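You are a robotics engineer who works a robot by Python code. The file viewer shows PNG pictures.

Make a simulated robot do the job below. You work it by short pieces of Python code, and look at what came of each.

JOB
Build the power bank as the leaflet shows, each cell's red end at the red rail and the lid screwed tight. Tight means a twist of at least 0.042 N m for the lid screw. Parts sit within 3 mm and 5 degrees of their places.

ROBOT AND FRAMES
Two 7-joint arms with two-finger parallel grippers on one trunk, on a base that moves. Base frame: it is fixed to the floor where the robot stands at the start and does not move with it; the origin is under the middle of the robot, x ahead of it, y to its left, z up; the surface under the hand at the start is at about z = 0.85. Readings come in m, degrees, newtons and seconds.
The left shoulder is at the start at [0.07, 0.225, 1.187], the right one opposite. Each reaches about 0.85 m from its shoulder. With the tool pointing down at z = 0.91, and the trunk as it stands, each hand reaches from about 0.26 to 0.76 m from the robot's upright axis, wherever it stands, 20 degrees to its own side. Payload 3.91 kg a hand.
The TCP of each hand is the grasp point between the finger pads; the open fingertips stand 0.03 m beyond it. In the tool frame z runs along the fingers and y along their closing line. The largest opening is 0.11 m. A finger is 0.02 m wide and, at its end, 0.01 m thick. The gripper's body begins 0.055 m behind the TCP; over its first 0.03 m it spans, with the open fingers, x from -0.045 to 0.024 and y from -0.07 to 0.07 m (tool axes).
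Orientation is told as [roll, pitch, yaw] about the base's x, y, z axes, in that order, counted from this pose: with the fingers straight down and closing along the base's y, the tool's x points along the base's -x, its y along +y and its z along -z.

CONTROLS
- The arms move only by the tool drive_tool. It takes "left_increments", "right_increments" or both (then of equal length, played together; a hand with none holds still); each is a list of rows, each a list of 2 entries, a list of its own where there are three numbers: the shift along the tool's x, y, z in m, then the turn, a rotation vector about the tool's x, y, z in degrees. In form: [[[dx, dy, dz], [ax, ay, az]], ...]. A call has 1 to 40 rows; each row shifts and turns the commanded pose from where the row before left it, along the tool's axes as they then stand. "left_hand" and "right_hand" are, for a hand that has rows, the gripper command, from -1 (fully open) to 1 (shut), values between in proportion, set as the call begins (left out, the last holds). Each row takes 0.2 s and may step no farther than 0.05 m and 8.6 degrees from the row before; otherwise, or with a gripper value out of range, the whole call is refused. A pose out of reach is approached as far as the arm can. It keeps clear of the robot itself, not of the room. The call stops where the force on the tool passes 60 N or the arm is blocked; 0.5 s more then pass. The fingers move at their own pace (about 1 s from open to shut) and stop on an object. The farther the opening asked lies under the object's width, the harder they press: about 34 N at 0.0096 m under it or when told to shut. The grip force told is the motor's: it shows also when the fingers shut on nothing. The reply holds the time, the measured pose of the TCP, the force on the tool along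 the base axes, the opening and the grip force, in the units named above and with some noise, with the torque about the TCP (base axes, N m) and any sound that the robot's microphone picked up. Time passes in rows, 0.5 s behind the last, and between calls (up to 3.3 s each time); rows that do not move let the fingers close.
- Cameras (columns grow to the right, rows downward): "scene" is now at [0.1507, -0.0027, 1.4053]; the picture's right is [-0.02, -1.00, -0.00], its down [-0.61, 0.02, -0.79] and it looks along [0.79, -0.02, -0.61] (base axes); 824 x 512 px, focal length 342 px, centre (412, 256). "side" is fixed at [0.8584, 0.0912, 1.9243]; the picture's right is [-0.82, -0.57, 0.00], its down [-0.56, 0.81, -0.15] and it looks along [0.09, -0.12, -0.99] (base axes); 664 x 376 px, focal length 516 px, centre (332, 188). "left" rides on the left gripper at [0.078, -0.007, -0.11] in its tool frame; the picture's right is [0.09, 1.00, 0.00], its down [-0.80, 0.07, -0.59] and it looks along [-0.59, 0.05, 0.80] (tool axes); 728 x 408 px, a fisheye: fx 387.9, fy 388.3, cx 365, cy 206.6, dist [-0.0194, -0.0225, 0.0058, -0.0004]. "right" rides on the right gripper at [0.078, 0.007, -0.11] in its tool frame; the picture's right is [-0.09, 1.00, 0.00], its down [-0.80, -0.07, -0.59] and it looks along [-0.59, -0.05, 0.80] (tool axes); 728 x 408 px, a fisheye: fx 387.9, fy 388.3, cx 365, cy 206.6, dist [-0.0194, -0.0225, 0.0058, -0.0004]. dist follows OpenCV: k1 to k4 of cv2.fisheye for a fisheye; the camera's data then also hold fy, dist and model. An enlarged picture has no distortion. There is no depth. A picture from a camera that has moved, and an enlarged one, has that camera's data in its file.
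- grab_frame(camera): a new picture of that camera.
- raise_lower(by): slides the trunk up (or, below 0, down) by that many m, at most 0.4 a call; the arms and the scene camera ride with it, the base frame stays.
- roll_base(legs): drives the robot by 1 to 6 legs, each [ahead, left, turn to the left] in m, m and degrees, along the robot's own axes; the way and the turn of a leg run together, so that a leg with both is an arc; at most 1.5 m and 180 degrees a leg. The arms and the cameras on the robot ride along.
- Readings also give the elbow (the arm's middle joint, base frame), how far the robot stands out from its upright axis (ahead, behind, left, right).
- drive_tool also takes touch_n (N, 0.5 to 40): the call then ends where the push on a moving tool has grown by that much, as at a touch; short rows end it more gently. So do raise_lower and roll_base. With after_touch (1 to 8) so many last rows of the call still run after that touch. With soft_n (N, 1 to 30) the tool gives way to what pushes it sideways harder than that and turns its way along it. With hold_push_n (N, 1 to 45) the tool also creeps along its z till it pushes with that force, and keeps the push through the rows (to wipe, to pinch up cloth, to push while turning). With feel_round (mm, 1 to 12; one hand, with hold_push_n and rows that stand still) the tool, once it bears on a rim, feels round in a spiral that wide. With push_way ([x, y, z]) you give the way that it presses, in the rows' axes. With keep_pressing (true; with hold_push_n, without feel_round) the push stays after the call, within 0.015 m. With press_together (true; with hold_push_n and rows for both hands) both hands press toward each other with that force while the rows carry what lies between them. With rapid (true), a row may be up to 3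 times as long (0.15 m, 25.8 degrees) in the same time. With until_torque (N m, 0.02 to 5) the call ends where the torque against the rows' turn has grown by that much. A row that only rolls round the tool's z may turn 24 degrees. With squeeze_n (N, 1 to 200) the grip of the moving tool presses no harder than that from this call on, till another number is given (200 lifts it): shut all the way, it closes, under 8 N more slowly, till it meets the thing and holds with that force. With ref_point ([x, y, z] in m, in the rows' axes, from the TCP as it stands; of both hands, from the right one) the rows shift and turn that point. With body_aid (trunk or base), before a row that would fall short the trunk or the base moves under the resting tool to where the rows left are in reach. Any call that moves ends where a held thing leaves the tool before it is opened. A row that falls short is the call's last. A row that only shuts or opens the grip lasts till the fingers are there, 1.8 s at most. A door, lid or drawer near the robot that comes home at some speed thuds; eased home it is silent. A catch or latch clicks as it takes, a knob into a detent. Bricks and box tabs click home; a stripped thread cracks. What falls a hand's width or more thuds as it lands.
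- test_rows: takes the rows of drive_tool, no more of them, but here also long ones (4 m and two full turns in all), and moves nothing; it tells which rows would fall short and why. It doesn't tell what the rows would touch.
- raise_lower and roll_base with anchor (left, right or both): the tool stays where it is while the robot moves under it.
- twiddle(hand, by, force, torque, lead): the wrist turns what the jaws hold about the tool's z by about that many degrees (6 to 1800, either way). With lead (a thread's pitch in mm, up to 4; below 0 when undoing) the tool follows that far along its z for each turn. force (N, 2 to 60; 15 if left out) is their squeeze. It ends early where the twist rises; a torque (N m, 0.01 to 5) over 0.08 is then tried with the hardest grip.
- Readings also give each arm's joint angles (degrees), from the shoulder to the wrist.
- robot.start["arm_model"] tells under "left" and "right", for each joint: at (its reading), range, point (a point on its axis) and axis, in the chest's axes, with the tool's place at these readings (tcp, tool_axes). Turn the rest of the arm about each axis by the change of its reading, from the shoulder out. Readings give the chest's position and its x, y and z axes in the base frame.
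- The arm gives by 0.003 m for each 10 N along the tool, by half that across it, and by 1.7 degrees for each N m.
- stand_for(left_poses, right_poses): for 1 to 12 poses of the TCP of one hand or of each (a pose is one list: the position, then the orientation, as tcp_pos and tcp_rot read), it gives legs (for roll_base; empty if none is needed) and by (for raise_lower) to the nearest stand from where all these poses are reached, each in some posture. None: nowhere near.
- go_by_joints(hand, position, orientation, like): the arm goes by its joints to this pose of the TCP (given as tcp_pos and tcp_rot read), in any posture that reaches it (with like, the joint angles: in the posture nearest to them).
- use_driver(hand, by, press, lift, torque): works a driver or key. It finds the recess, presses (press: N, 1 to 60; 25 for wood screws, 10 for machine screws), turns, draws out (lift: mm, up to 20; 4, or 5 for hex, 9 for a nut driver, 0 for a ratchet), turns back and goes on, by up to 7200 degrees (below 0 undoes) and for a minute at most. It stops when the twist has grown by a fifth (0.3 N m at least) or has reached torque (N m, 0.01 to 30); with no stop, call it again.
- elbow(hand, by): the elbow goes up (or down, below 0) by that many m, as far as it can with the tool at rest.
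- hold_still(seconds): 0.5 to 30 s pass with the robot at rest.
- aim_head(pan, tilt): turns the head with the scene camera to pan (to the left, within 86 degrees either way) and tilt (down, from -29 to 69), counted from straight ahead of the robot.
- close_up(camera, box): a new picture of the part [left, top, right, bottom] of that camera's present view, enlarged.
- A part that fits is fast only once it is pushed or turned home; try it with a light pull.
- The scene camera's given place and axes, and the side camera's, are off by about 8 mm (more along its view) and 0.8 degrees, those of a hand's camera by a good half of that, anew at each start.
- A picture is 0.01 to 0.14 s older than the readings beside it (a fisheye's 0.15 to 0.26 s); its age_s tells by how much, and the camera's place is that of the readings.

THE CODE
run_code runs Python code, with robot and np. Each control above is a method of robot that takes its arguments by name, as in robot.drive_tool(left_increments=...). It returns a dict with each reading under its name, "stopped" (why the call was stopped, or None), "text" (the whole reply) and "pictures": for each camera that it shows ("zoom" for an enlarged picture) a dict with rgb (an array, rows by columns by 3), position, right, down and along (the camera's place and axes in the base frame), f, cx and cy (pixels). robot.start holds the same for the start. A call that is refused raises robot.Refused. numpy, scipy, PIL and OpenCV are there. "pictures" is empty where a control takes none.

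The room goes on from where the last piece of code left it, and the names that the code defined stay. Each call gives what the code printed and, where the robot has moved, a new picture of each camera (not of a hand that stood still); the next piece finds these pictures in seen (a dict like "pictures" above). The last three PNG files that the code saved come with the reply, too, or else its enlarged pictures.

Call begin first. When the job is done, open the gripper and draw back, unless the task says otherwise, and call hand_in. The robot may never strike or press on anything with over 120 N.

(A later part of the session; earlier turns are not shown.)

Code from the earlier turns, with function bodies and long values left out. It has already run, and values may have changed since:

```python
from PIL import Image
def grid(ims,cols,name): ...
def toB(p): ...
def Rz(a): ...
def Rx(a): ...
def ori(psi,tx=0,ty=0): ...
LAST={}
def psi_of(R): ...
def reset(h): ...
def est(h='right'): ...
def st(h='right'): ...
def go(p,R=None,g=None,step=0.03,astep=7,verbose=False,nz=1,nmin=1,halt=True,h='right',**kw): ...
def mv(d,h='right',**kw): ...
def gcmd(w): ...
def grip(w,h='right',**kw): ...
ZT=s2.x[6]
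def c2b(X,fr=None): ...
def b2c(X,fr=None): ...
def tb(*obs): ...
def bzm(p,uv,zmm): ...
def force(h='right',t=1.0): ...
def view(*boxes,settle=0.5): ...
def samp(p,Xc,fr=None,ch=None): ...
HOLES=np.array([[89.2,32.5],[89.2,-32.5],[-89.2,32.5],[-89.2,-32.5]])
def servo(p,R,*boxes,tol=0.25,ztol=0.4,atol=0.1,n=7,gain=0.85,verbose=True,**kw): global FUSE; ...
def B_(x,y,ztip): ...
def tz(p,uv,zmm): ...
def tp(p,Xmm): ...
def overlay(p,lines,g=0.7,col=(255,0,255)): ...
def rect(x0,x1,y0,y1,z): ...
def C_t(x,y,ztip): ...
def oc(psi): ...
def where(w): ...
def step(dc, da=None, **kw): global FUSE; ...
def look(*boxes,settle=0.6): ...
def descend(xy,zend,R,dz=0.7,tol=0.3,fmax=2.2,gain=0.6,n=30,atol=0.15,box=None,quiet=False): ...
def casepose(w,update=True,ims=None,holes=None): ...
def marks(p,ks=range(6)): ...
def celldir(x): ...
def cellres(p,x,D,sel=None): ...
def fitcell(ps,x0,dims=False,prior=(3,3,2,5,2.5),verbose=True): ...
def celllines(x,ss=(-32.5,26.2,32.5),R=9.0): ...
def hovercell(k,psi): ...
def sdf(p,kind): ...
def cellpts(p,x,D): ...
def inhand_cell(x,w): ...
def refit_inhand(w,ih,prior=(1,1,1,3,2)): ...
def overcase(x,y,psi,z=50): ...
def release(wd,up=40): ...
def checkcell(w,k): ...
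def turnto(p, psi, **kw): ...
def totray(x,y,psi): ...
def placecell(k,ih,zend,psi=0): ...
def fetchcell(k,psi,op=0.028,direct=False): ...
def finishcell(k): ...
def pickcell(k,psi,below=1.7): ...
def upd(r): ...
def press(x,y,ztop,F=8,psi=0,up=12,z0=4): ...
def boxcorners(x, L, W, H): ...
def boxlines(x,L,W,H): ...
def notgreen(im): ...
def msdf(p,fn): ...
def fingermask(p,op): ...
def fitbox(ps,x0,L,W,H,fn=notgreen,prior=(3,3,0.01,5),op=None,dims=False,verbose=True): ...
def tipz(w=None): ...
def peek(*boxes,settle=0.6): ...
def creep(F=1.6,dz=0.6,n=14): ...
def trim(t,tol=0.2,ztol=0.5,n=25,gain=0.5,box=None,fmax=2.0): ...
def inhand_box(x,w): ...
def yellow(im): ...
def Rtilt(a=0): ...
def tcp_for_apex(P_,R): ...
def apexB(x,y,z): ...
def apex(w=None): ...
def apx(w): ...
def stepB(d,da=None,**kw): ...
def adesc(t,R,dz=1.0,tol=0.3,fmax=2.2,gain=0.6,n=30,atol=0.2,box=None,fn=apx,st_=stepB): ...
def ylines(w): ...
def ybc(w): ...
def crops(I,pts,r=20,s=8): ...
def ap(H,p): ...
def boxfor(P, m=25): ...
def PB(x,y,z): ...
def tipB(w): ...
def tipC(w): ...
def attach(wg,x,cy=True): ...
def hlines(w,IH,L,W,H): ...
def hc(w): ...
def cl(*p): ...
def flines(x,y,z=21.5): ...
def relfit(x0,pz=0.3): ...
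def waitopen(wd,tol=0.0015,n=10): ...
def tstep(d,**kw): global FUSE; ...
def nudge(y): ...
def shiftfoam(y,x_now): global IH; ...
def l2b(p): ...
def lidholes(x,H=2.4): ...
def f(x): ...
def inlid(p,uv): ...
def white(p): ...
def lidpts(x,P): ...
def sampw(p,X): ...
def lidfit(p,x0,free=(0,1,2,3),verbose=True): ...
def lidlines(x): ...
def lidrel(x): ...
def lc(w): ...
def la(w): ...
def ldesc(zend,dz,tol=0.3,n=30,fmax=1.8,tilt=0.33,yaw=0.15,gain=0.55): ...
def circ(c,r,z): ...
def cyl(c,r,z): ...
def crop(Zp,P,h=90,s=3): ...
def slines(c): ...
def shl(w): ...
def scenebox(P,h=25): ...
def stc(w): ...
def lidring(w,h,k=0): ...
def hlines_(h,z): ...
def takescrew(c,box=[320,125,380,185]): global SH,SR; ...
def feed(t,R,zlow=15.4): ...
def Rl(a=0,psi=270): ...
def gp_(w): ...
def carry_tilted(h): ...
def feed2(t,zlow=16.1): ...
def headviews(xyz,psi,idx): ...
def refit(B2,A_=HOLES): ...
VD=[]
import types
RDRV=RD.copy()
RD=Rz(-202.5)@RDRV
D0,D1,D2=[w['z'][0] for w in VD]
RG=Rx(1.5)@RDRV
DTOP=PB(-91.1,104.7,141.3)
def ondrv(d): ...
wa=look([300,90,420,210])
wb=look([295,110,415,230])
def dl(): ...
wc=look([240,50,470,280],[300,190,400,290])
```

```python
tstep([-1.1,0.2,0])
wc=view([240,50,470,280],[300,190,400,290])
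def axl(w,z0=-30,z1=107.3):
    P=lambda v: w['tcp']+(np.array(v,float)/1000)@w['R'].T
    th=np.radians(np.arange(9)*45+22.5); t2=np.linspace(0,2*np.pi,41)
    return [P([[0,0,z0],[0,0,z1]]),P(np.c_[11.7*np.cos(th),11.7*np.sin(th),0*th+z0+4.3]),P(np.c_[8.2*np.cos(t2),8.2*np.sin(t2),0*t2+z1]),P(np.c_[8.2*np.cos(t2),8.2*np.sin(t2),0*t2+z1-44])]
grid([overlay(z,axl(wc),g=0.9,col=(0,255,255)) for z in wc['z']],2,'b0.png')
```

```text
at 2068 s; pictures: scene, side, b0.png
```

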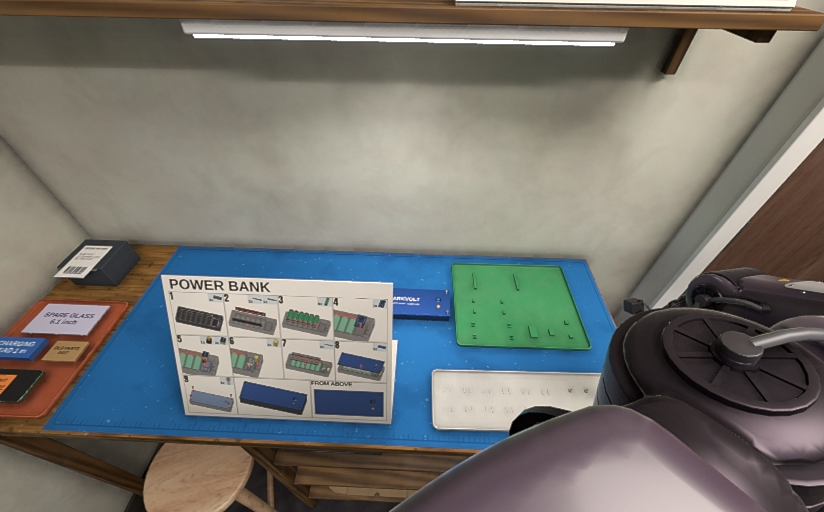

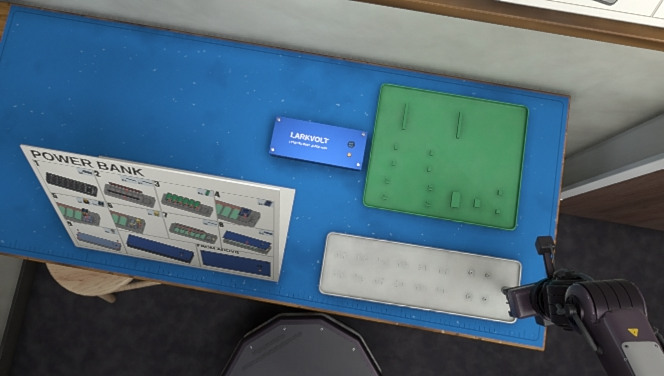

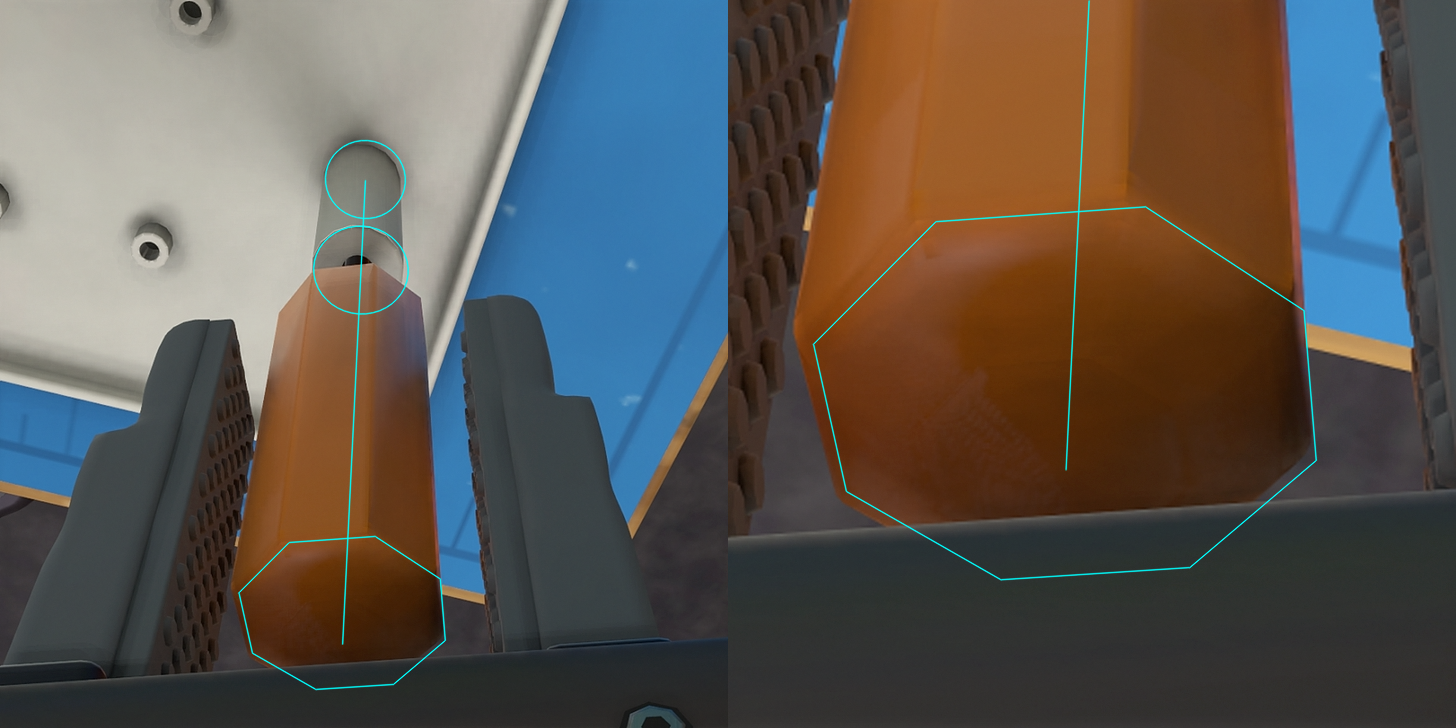

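```python
tstep([0.45,-0.35,0])
wc=view([240,50,470,280],[300,190,400,290])
grid([overlay(z,axl(wc),g=0.9,col=(0,255,255)) for z in wc['z']],2,'b1.png')
```

```text
at 2069 s; pictures: scene, side, b1.png
```

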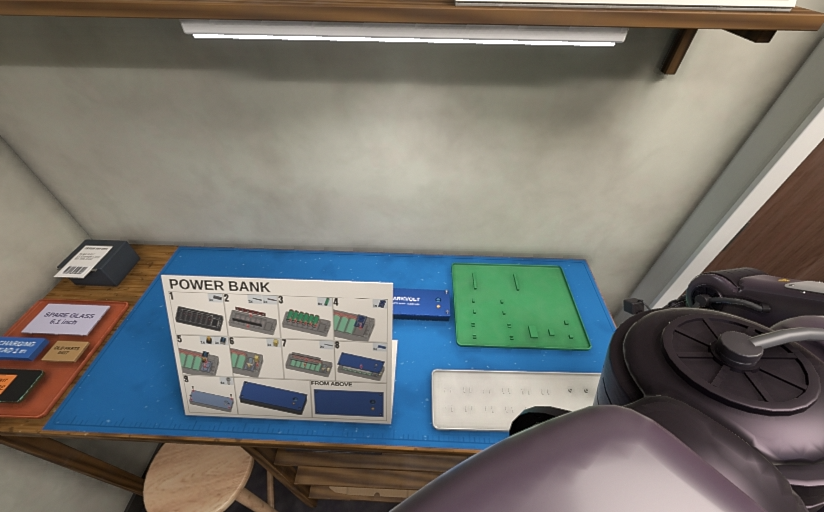

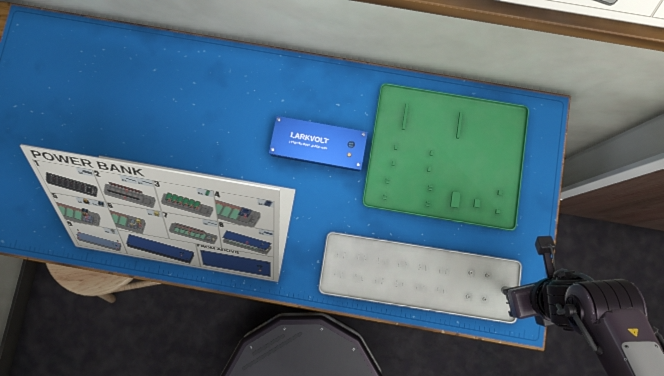

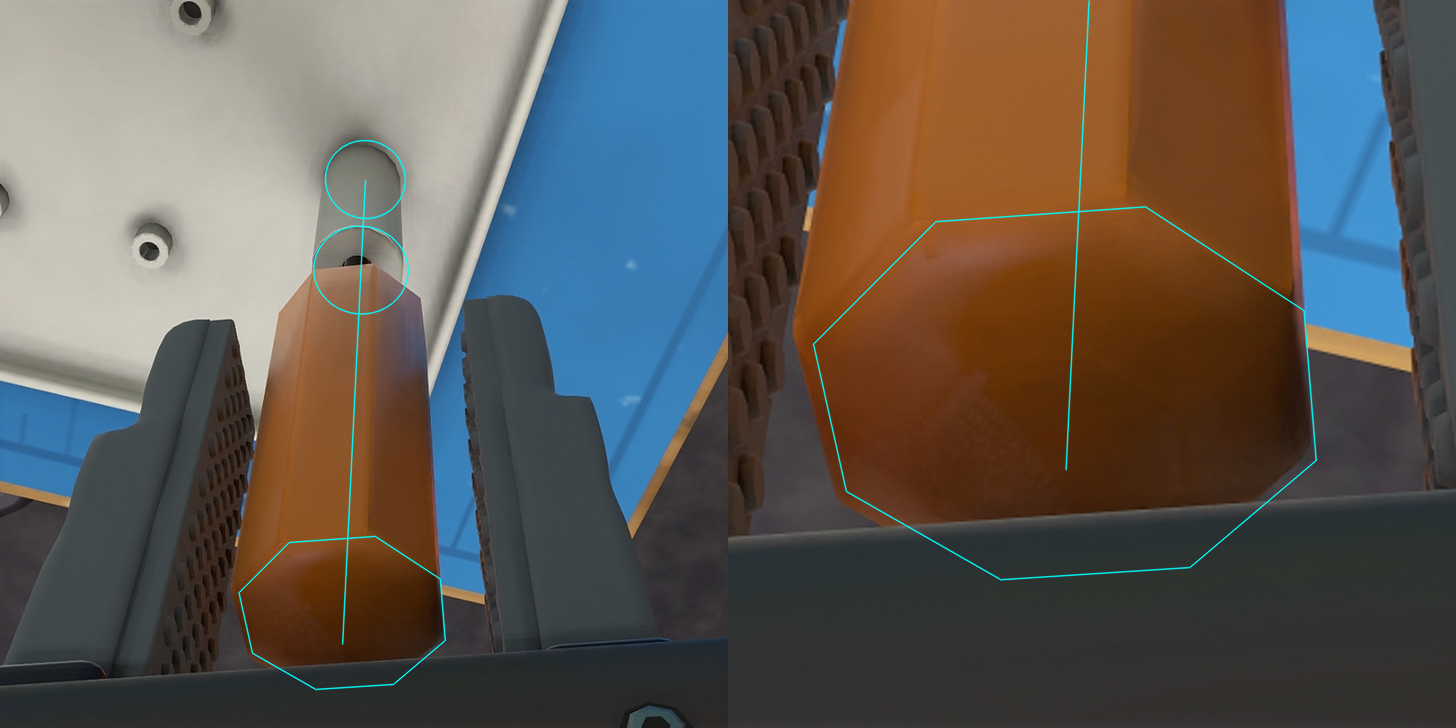

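```python
tstep([0.25,-0.2,0])
wc=view([240,50,470,280],[300,190,400,290])
grip(0,squeeze_n=12); upd(robot.hold_still(seconds=1.0)); st()
grip(0,squeeze_n=200); upd(robot.hold_still(seconds=1.0)); st()
wg=view([240,50,470,280],[300,190,400,290]); DRV0=est(); DRVview=wg; print(force(t=1.0))
grid([overlay(wc['z'][0],axl(wc),g=0.9,col=(0,255,255)),overlay(wg['z'][0],axl(wg),g=0.9,col=(0,255,255))],2,'b0.png')
```

```text
R p [-90.8 104.5 964. ] rd [ 0.5  1.2 -0.1] rot [  -1.39    0.57 -157.51] F [-0.3 -0.2  0. ] open 23.2 grip 10.4 q [  76  132 -120  109  -47   -4  -98]
R p [-90.8 104.5 964. ] rd [0.2 0.9 0.2] rot [  -1.38    0.56 -157.51] F [-0.4 -0.1  0.4] open 22.9 grip 32.2 q [  76  132 -120  109  -47   -4  -98]
[-0.3808  0.8396  0.2   ]
at 2076 s; pictures: scene, right, side, b0.png
```

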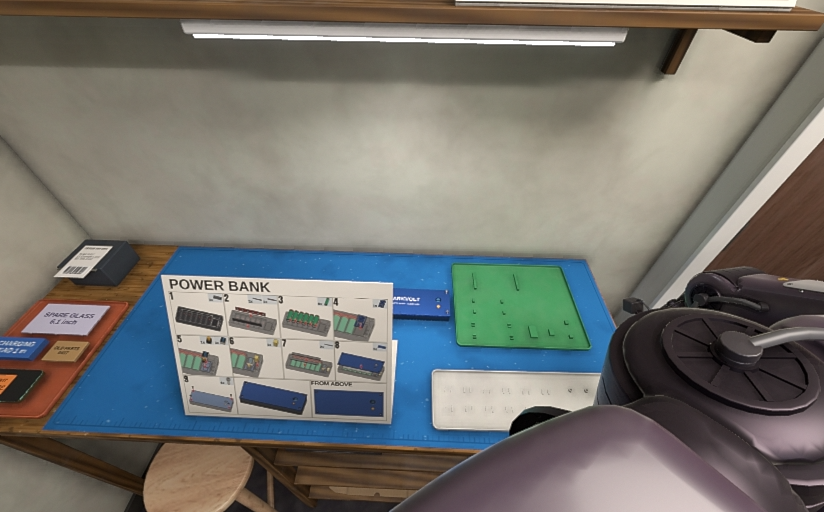

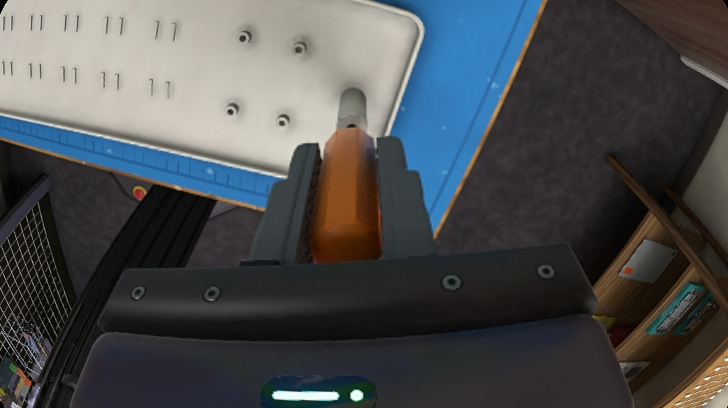

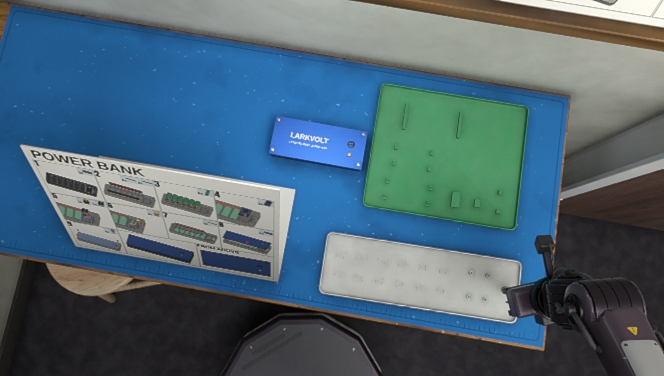

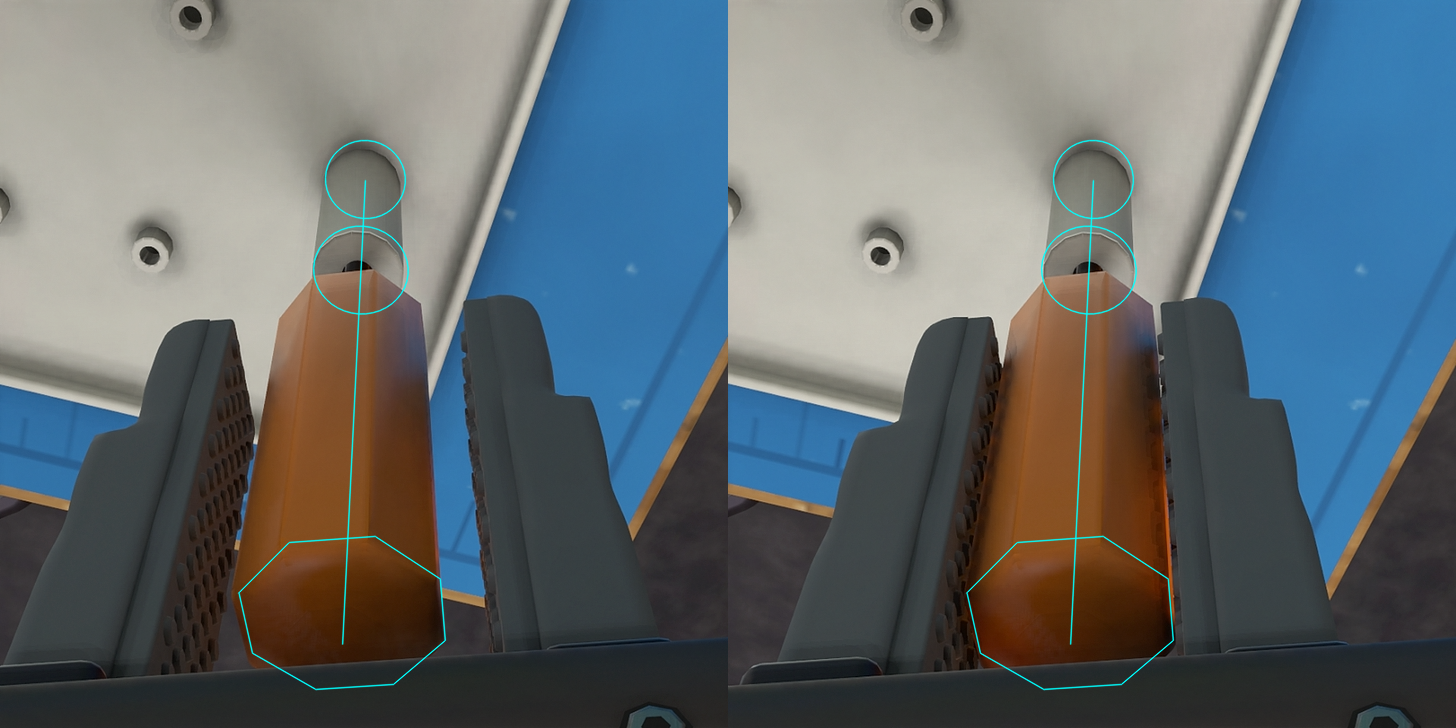

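```python
p0,R0=est()
go(p0-R0[:,2]*0.052,R0,step=0.003,touch_n=5,verbose=True); print(force(t=0.8))
wo=view([320,50,390,120],[240,0,470,230]); DRVout=wo
go(p0-R0[:,2]*0.062,R0,step=0.004,verbose=True)
wo2=view([320,50,390,120])
grid([overlay(wo['z'][0],axl(wo)[:1],g=0.7,col=(0,255,255)),overlay(wo2['z'][0],axl(wo2)[:1],g=0.7,col=(0,255,255))],2,'b1.png')
```

```text
(estimate reset, off by [0.5 0.3 0.4] [  1.2   0.9 -67.5] )
R p [ -90.3  103.5 1016.4] rd [0. 0. 0.] rot [ -2.34  -0.45 134.99] F [-0.4 -0.2  0.5] open 22.9 grip 31.9 q [  72  138 -109  115  -55   -1  -97]
[-0.308  -0.1874  1.1   ]
R p [ -91.2  103.5 1026.3] rd [-0.7  1.   0.6] rot [  -1.37    0.46 -157.42] F [ 0.   0.  -0.8] open 22.9 grip 31.8 q [  54  134 -104  116  -43    6 -158]
at 2084 s; pictures: scene, right, side, b1.png
```

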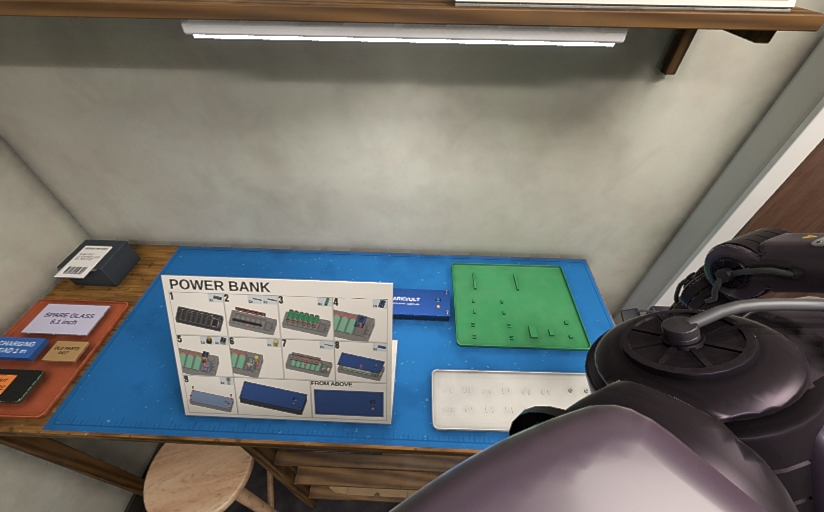

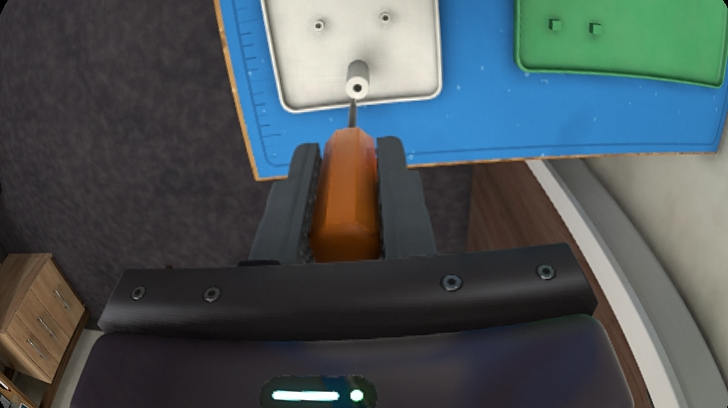

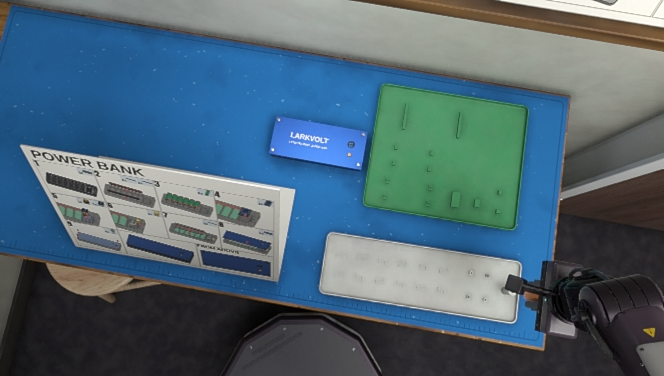

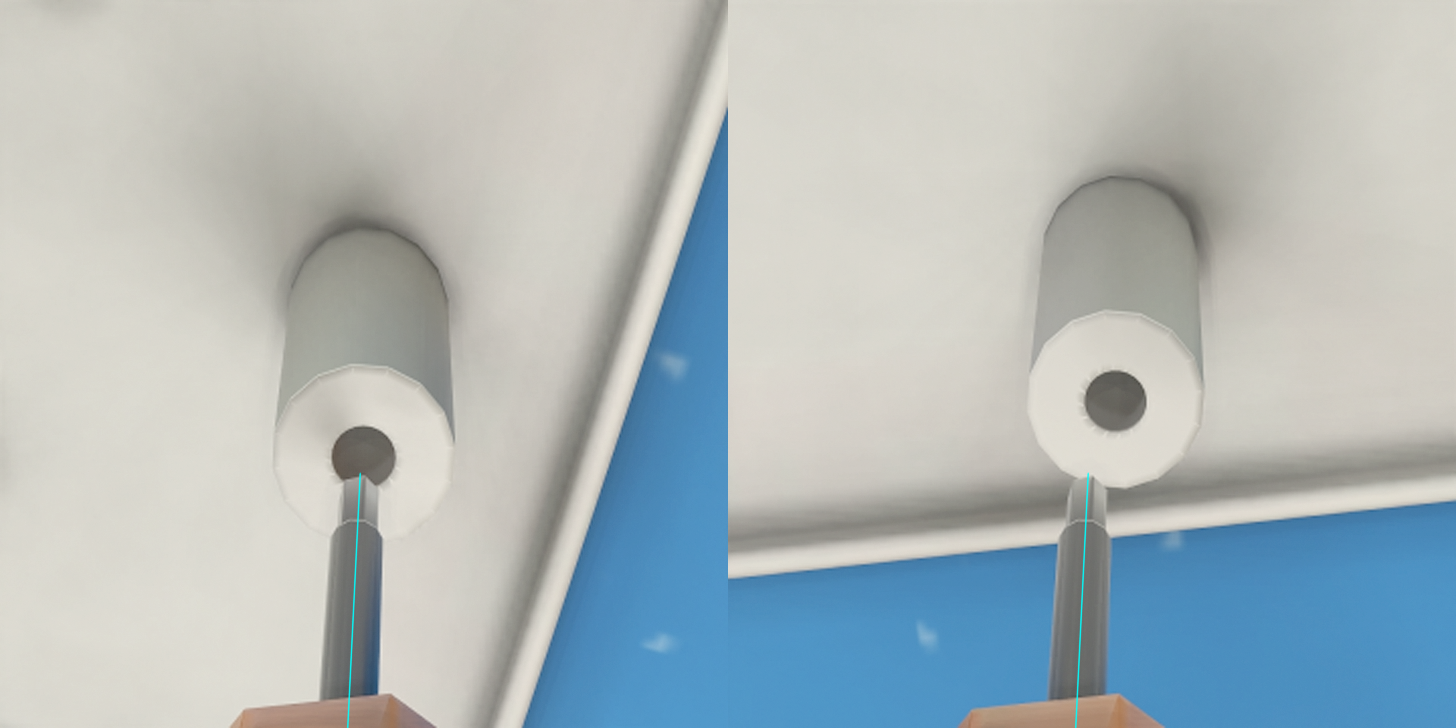

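```python
used={}
for k,v in list(globals().items()):
    if isinstance(v,types.FunctionType) and v.__code__.co_filename.startswith('code'):
        import dis
        def gl(code):
            s_={i.argval for i in dis.get_instructions(code) if i.opname=='LOAD_GLOBAL'}
            for cc in code.co_consts:
                if isinstance(cc,types.CodeType): s_|=gl(cc)
            return s_
        for n_ in gl(v.__code__):
            if n_ in globals() and not callable(globals()[n_]) and not isinstance(globals()[n_],types.ModuleType): used.setdefault(n_,[]).append(k)
print({k:v[:4] for k,v in sorted(used.items())})
```

```text
{'AM': ['fk', 'ik', 'iks', 'best'], 'APEX': ['tcp_for_apex', 'apex'], 'BAY': ['checkcell', 'placecell', 'finishcell'], 'CB': ['hovercell', 'pickcell', 'fetchcell', 'placecell'], 'CD': ['fitcell'], 'CELL': ['hovercell', 'pickcell', 'fetchcell'], 'CORR': ['camB', 'pnp_map'], 'DTOP': ['ondrv', 'dl'], 'EST': ['drive', 'reset', 'fuse', 'est'], 'FR': ['c2b', 'b2c', 'oc', 'where'], 'FUSE': ['drive'], 'G': ['lidfit'], 'GP': ['gp_', 'carry_tilted'], 'HOLES': ['casepose', 'lidholes', 'headviews'], 'IH': ['hc', 'lc', 'la'], 'LAST': ['upd', 'pose', 'st', '_st'], 'LID': ['l2b'], 'MAP': ['mapres', 'pnp_map', 'loc'], 'MOUNT': ['snap', 'camB', 'ground', 'tz'], 'O': ['toB', 'toW'], 'R0': ['rpyR', 'rpy_of'], 'RB': ['toB', 'toW', 'pose', 'st'], 'RC': ['inchest', 'chs'], 'RD': ['ori', 'psi_of'], 'RG': ['ondrv'], 'RN': ['mount_of'], 'RT': ['carry_tilted'], 'SA': ['reset'], 'SC': ['inhand_cell', 'pickcell', 'refit_inhand', 'checkcell'], 'SH': ['shl', 'takescrew'], 'SP': ['reset'], 'SR': ['shl', 'carry_tilted'], 'ST': ['stc', 'feed', 'carry_tilted'], 'SV': ['zz'], 'TH_': ['Rtilt'], 'TIP': ['B_', 'C_t', 'where', 'tipz'], 'TN': ['mount_of'], 'TT': ['lidfit'], 'VH': ['headviews'],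 'YB': ['ylines', 'ybc'], 'YR': ['ylines'], 'Z': ['goto', 'go', 'grip', 'step'], 'ZH': ['casepose'], 'ZT': ['mapres', 'pnp_map', 'tb', 'bzm'], 'gx': ['lidfit'], 'lt': ['inlid'], 'obs': ['f'], 'ps': ['hovercell'], 'robot': ['zoom', 'drive', 'base_to', 'test']}
at 2084 s; pictures: none, as the robot has not moved
```

```python
R0=np.diag([-1.,1,-1]); RESERVED={k for k in used}
upd(robot.hold_still(seconds=1.0)); reset('right'); st(); print(np.round(psi_of(DRV0[1]),2))
w=look([320,50,390,120]); print(w['ok'],w['n'],tipB(w),np.round(psi_of(w['R']),2))
print(tz(w['z'][0],(360,482),107.3))
Image.fromarray(overlay(w['z'][0],axl(w)[:1],g=0.7,col=(0,255,255))).save('b0.png')
```

```text
R p [ -90.6  104.  1027. ] rd [0. 0. 0.] rot [ -0.3  -0.1 -90. ] F [-0.2 -0.2 -0.7] open 22.9 grip 32.0 q [  54  134 -104  116  -43    6 -158]
[  -1.38    0.56 -157.51]
True 8 [-90.7397 104.9912 144.7185] [ -0.29  -0.08 -90.  ]
[[ -0.77  -0.1  107.3 ]]
at 2086 s; pictures: scene, side, b0.png
```

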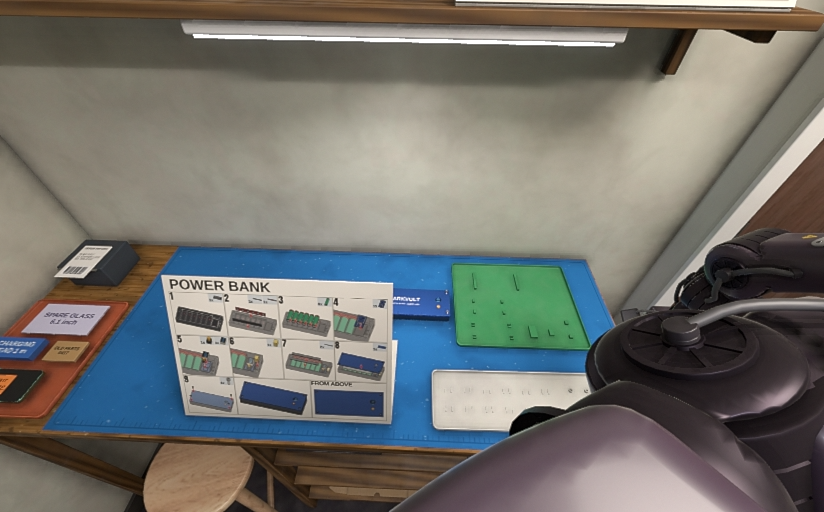

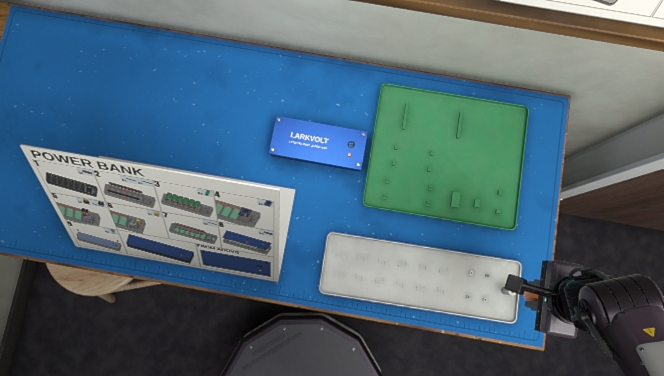

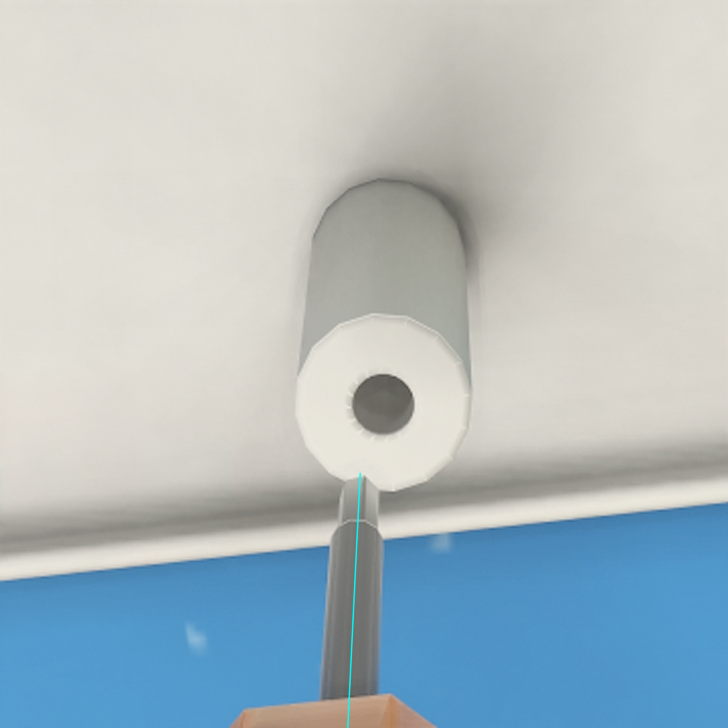

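```python
BORE=bzm(w['z'][0],(383,403),48).ravel(); print(BORE,bzm(w['z'][0],(387,259),4)); wbore=w
go(B_(-250,200,145),ori(250),step=0.02); go(B_(-450,240,125),ori(240),step=0.02,verbose=True)
DT=np.array([-0.001,0,0.106])
def dtb(w): return (w['tcp']+w['R']@DT-[0,0,ZT])*1000
go(PB(-450,240,8)-ori(240)@DT,ori(240),step=0.006,touch_n=3)
for i in range(24):
    w=look([320,50,390,120],settle=0.8); c=dtb(w); print(np.round(c,2),np.round(w['F'],1),w['n'])
    if w['F'][2]>1.6: break
    step([0,0,-1.5 if c[2]>3.5 else -0.6])
Image.fromarray(overlay(w['z'][0],axl(w)[:1],g=0.7,col=(0,255,255))).save('b1.png')
```

```text
[-90.7 106.5  48. ] [-90.9 106.4   4. ]
R p [-450.   239.6 1006.7] rd [ 0.2 -1.9 -1.2] rot [   0.04    0.04 -119.97] F [ 0.6  0.5 -0.6] open 22.9 grip 31.8 q [ 66  73 -82 102 -76 -10 -82]
[-449.61  239.      6.84] [-0.8 -1.1 -0.2] 16
[-449.7   239.89    5.4 ] [ 0.4 -0.5 -0.4] 14
[-449.33  239.24    3.7 ] [ 0.8  0.2 -0.2] 16
[-449.78  239.16    1.79] [ 0.   0.1 -0.6] 16
[-449.2   239.22    0.96] [ 0.3 -0.  -1. ] 15
[-449.61  239.27    0.6 ] [-0.2 -0.9  0.2] 15
[-449.68  239.24    0.56] [0.7 0.7 1.8] 16
at 2103 s; pictures: scene, right, side, b1.png
```

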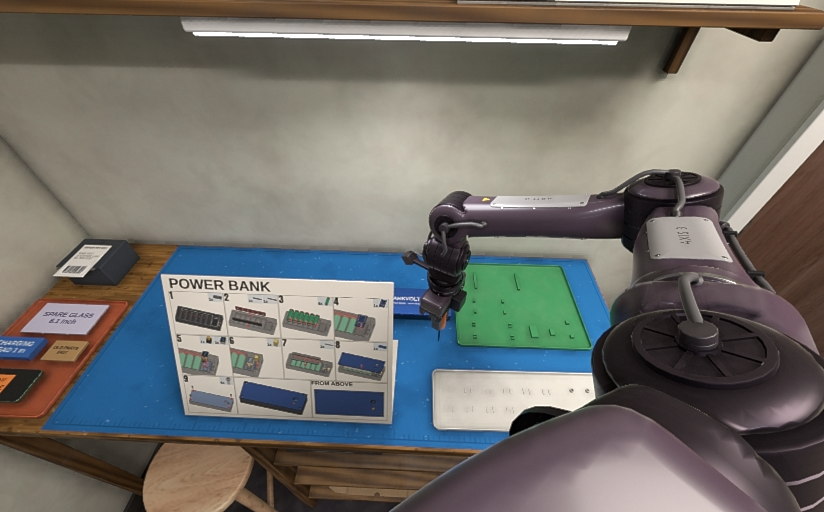

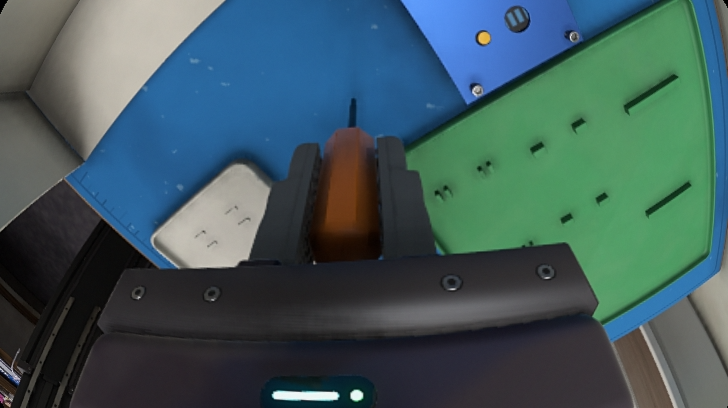

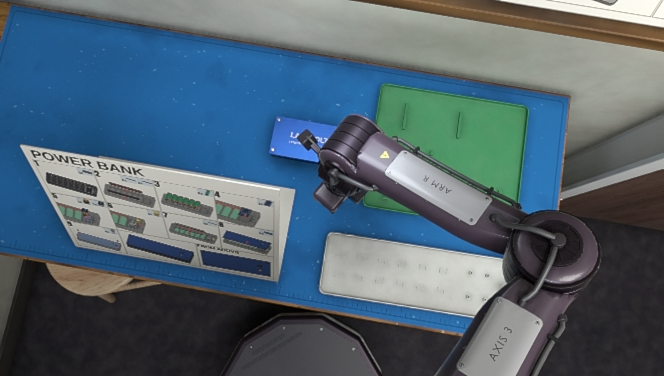

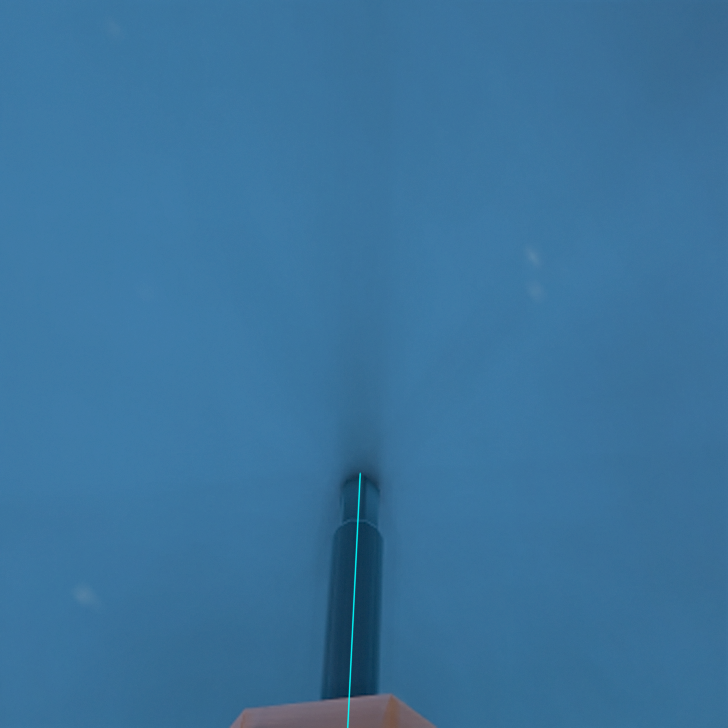

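```python
edge=tz(w['z'][0],(360,476),106.55)[0]; print(edge)
DT=np.array([edge[0]-1.45,edge[1],106.55])/1000
def dtc(w): return b2c(w['tcp']+w['R']@DT)
mv([0,0,50],step=0.008)
h=HOLES[1]; Rd=oc(200)
go(c2b([h[0],h[1],50])-Rd@DT,Rd,verbose=True); print(LAST['right_elbow'],toB(LAST['right_elbow']))
w=adesc([h[0],h[1],38.0],Rd,dz=6,tol=0.5,fn=dtc,st_=step,box=[320,50,390,120],atol=0.35,gain=0.5,n=14)
TQ=[]
for i in range(5):
    r=upd(robot.hold_still(seconds=1.0)); TQ.append(r['right_wrist_torque'])
print(np.array(TQ)); print(r['text'])
Image.fromarray(overlay(w['z'][0],hlines_(h,32.8),g=0.7)).save('b0.png')
```

```text
[  0.02  -0.   106.55]
R p [-427.8  305.5 1009.3] rd [-0.9  0.6  0.6] rot [   0.01    0.   -159.83] F [ 0.7  0.1 -0.1] open 22.9 grip 32.2 q [ 64  70 -77  86 -78  -7 -56]
[0.6591, -0.0635, 1.3367] [-0.1992  0.1387  1.3367]
   [ 88.99 -31.84  50.56] [ 0.06  0.04 -0.1 ] [ 0.2  0.6 -0.7] 11
   [ 88.58 -32.47  50.55] [ 0.11  0.07 -0.13] [-0.4 -0.   0. ] 11
   [ 89.49 -32.01  50.58] [ 0.12  0.1  -0.14] [-0.3  0.8 -0.5] 10
   [ 89.13 -32.61  44.25] [ 0.13  0.11 -0.16] [ 0.1 -0.3 -0.7] 11
   [ 88.96 -33.14  37.54] [ 0.13  0.13 -0.19] [-0.   0.1 -0.9] 11
   [ 89.46 -32.63  37.45] [ 0.15  0.15 -0.18] [-0.   0.1 -0.9] 12
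[[ 0.01 -0.01  0.  ]
 [ 0.01  0.01  0.03]
 [ 0.03  0.01 -0.03]
 [-0.03 -0.04  0.01]
 [-0.01  0.    0.  ]]
clock: 2119.0
left_tcp_pos: [1.1861, 0.6191, 1.2068]
left_tcp_rot: [0.1, 0.3, -22.3]
left_ft_force: [-0.5, -1.0, -0.4]
left_mean force: [0.06, -0.28, -0.27]
left_wrist_torque: [0.03, 0.02, 0.0]
left_opening: 0.1099
left_grip_force: 0.1
left_joint angles: [154.4, 67.3, -146.0, 122.5, -84.3, 20.7, 136.6]
left_elbow: [1.0306, 0.8657, 1.4883]
right_tcp_pos: [0.9371, -0.1184, 0.9972]
right_tcp_rot: [0.0, -0.1, 135.4]
right_ft_force: [-0.4, -0.2, -0.2]
right_mean force: [-0.14, -0.14, -0.67]
right_wrist_torque: [-0.01, 0.0, 0.0]
right_opening: 0.0229
right_grip_force: 31.2
right_joint angles: [63.2, 69.9, -77.3, 84.8, -76.5, -7.8, -56.4]
right_elbow: [0.6605, -0.0629, 1.3307]
trunk travel left (down, up): [-0.88, 0.06]
robot x, y, heading: [0.703, 0.4681, -24.3]
stands out: [0.551, 0.265, 0.576, 0.564]
chest position: [0.7063, 0.465, 1.384]
chest axes: [[0.9135, -0.4068, -0.0034], [0.4068, 0.9135, 0.0004], [0.0029, -0.0018, 1.0]]
head pan, tilt: [-38.0, 45.0]
at 2119 s; pictures: scene, right, side, b0.png
```

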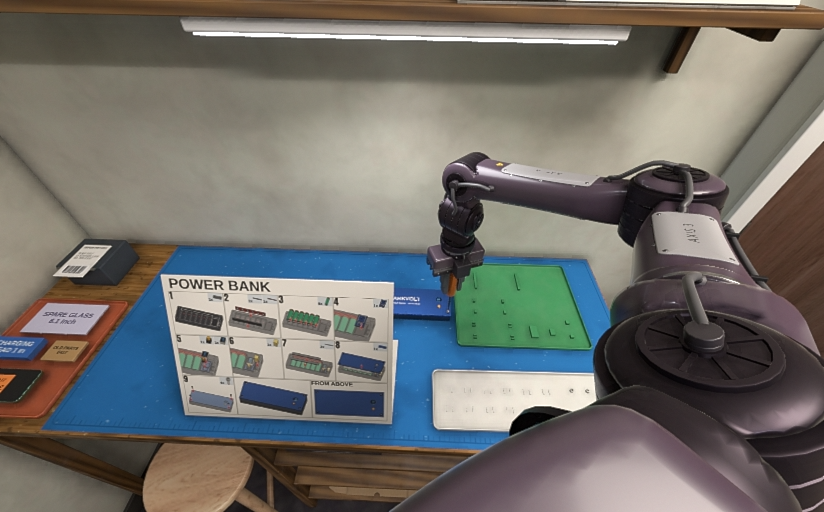

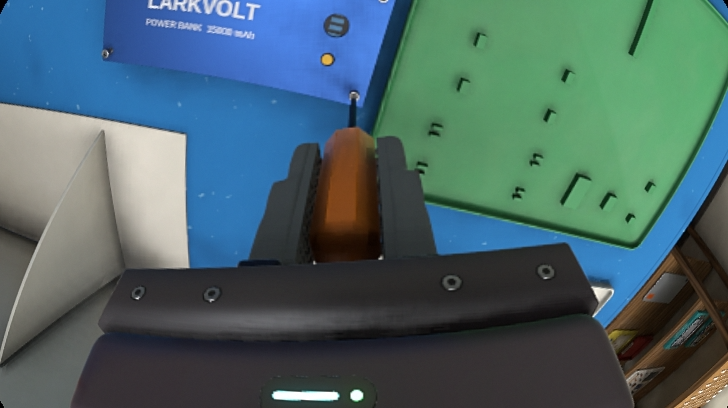

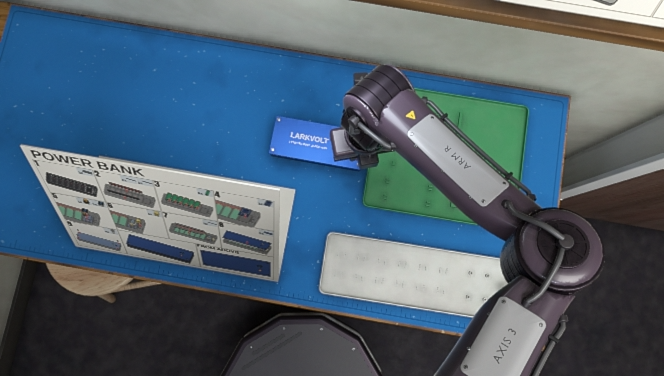

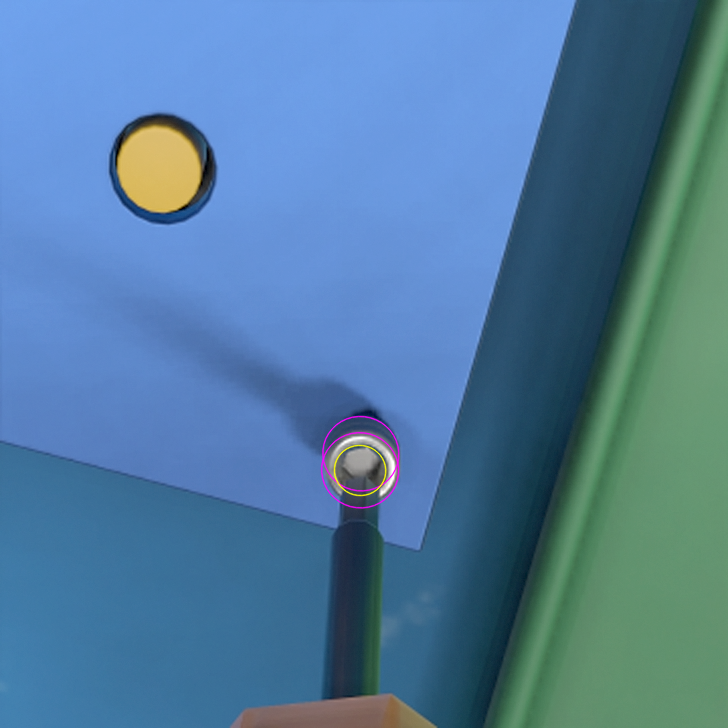

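```python
def drv(by,torque,press=10,lift=5):
    t0=LAST['clock']; r=upd(robot.use_driver(hand='right',by=by,press=press,lift=lift,torque=torque)); reset('right')
    print('\n'.join(l for l in r['text'].split('\n') if not l.startswith(('left_','chest','head','stands','robot x','trunk','right_elbow'))))
    return r
r=drv(360,0.05); st()
w=look([320,50,390,120]); print(w['n'],dtc(w),np.round(psi_of(w['R']),2))
Image.fromarray(overlay(w['z'][0],hlines_(h,32.8),g=0.7)).save('b1.png')
```

```text
clock: 2178.4
right_tcp_pos: [0.9353, -0.1155, 0.9887]
right_tcp_rot: [-0.7, 0.8, 6.0]
right_ft_force: [2.6, 0.2, -1.2]
right_wrist_torque: [0.05, -0.18, -0.05]
right_opening: 0.0229
right_grip_force: 32.3
right_joint angles: [50.2, 68.0, -61.0, 84.1, -80.2, -13.8, 71.2]
turned: 358.0
R p [-427.5  302.5  988.7] rd [0. 0. 0.] rot [-0.8  -0.7  71.01] F [-2.4  0.9 -1.2] open 22.9 grip 32.3 q [ 50  68 -61  84 -80 -14  71]
    ['turned: 358.0']
27 [ 89.0444 -32.4308  29.6022] [-0.81 -0.66 70.93]
at 2179 s; pictures: scene, right, side, b1.png
```

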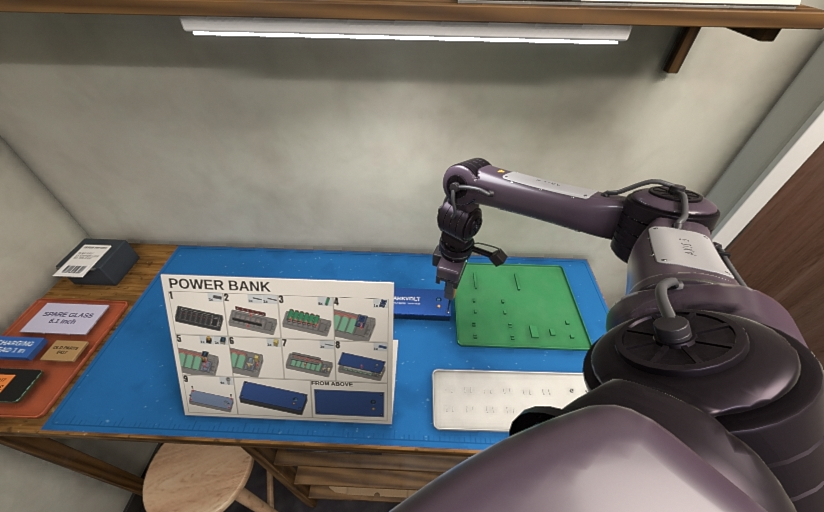

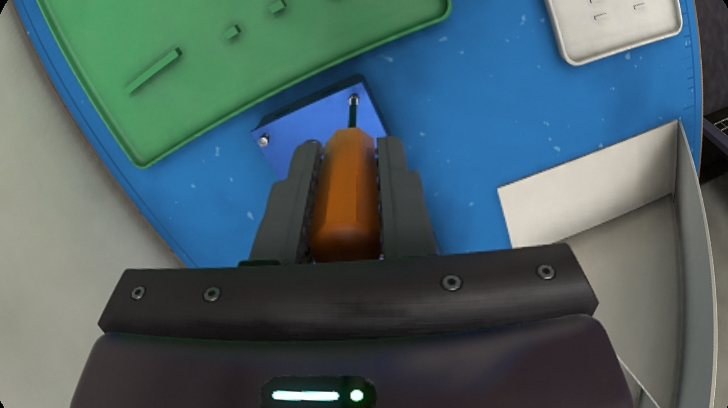

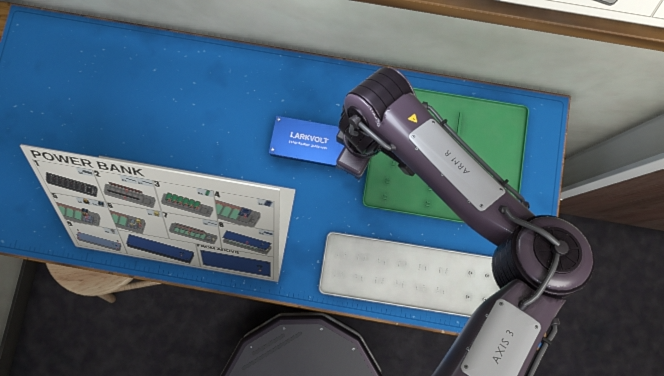

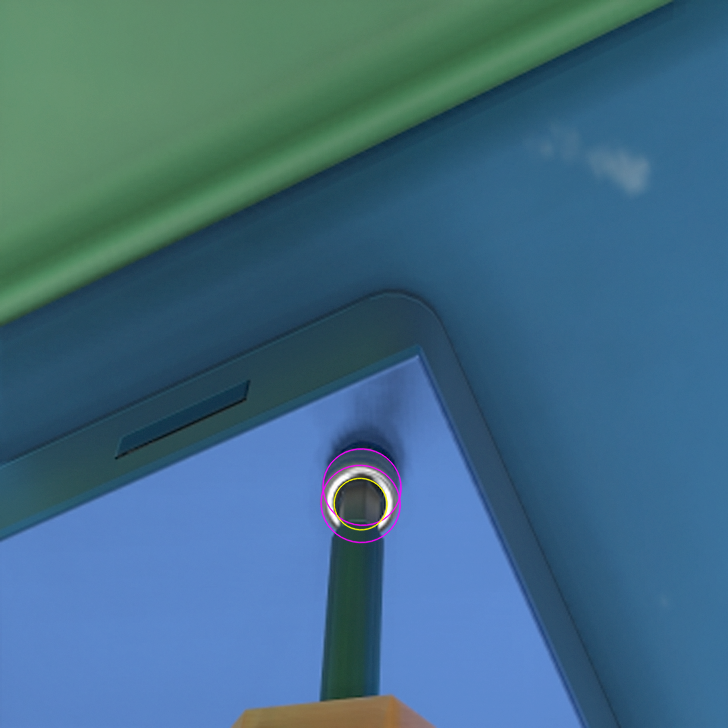

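```python
def straighten():
    p,Rr=est(); ps_=psi_of(Rr)[2]; Rn=ori(ps_); tip=p+Rr@DT
    go(tip-Rn@DT,Rn,step=0.001,astep=0.5,nmin=2); print('  straight',np.round(psi_of(est()[1]),2),np.round(force(t=0.6),1))
straighten()
r=drv(2000,0.05); st()
w=look([320,50,390,120]); print(w['n'],dtc(w),np.round(psi_of(w['R']),2))
Image.fromarray(overlay(w['z'][0],hlines_(h,29.4),g=0.7)).save('b0.png')
```

```text
straight [-0.02  0.01 70.94] [-0.5 -0.4 -0.2]
clock: 2243.1
right_tcp_pos: [0.9353, -0.115, 0.9872]
right_tcp_rot: [0.1, 0.4, 100.0]
right_ft_force: [-0.5, 0.3, -0.5]
right_mean force: [-0.21, -0.02, 1.81]
right_wrist_torque: [0.04, -0.01, -0.04]
right_opening: 0.0229
right_grip_force: 32.0
right_joint angles: [54.2, 69.2, -68.0, 84.6, -76.7, -11.3, -22.2]
turned: 0.0
stopped: the bit has found no recess
R p [-427.7  302.1  987.2] rd [0. 0. 0.] rot [ -0.4   0.1 165. ] F [ 0.3 -0.5 -0.5] open 22.9 grip 32.0 q [ 54  69 -68  85 -77 -11 -22] STOP: the bit has found no recess
    ['turned: 0.0', 'stopped: the bit has found no recess']
19 [ 88.8834 -35.4785  27.1848] [ -0.45   0.11 164.87]
at 2244 s; pictures: scene, right, side, b0.png
```

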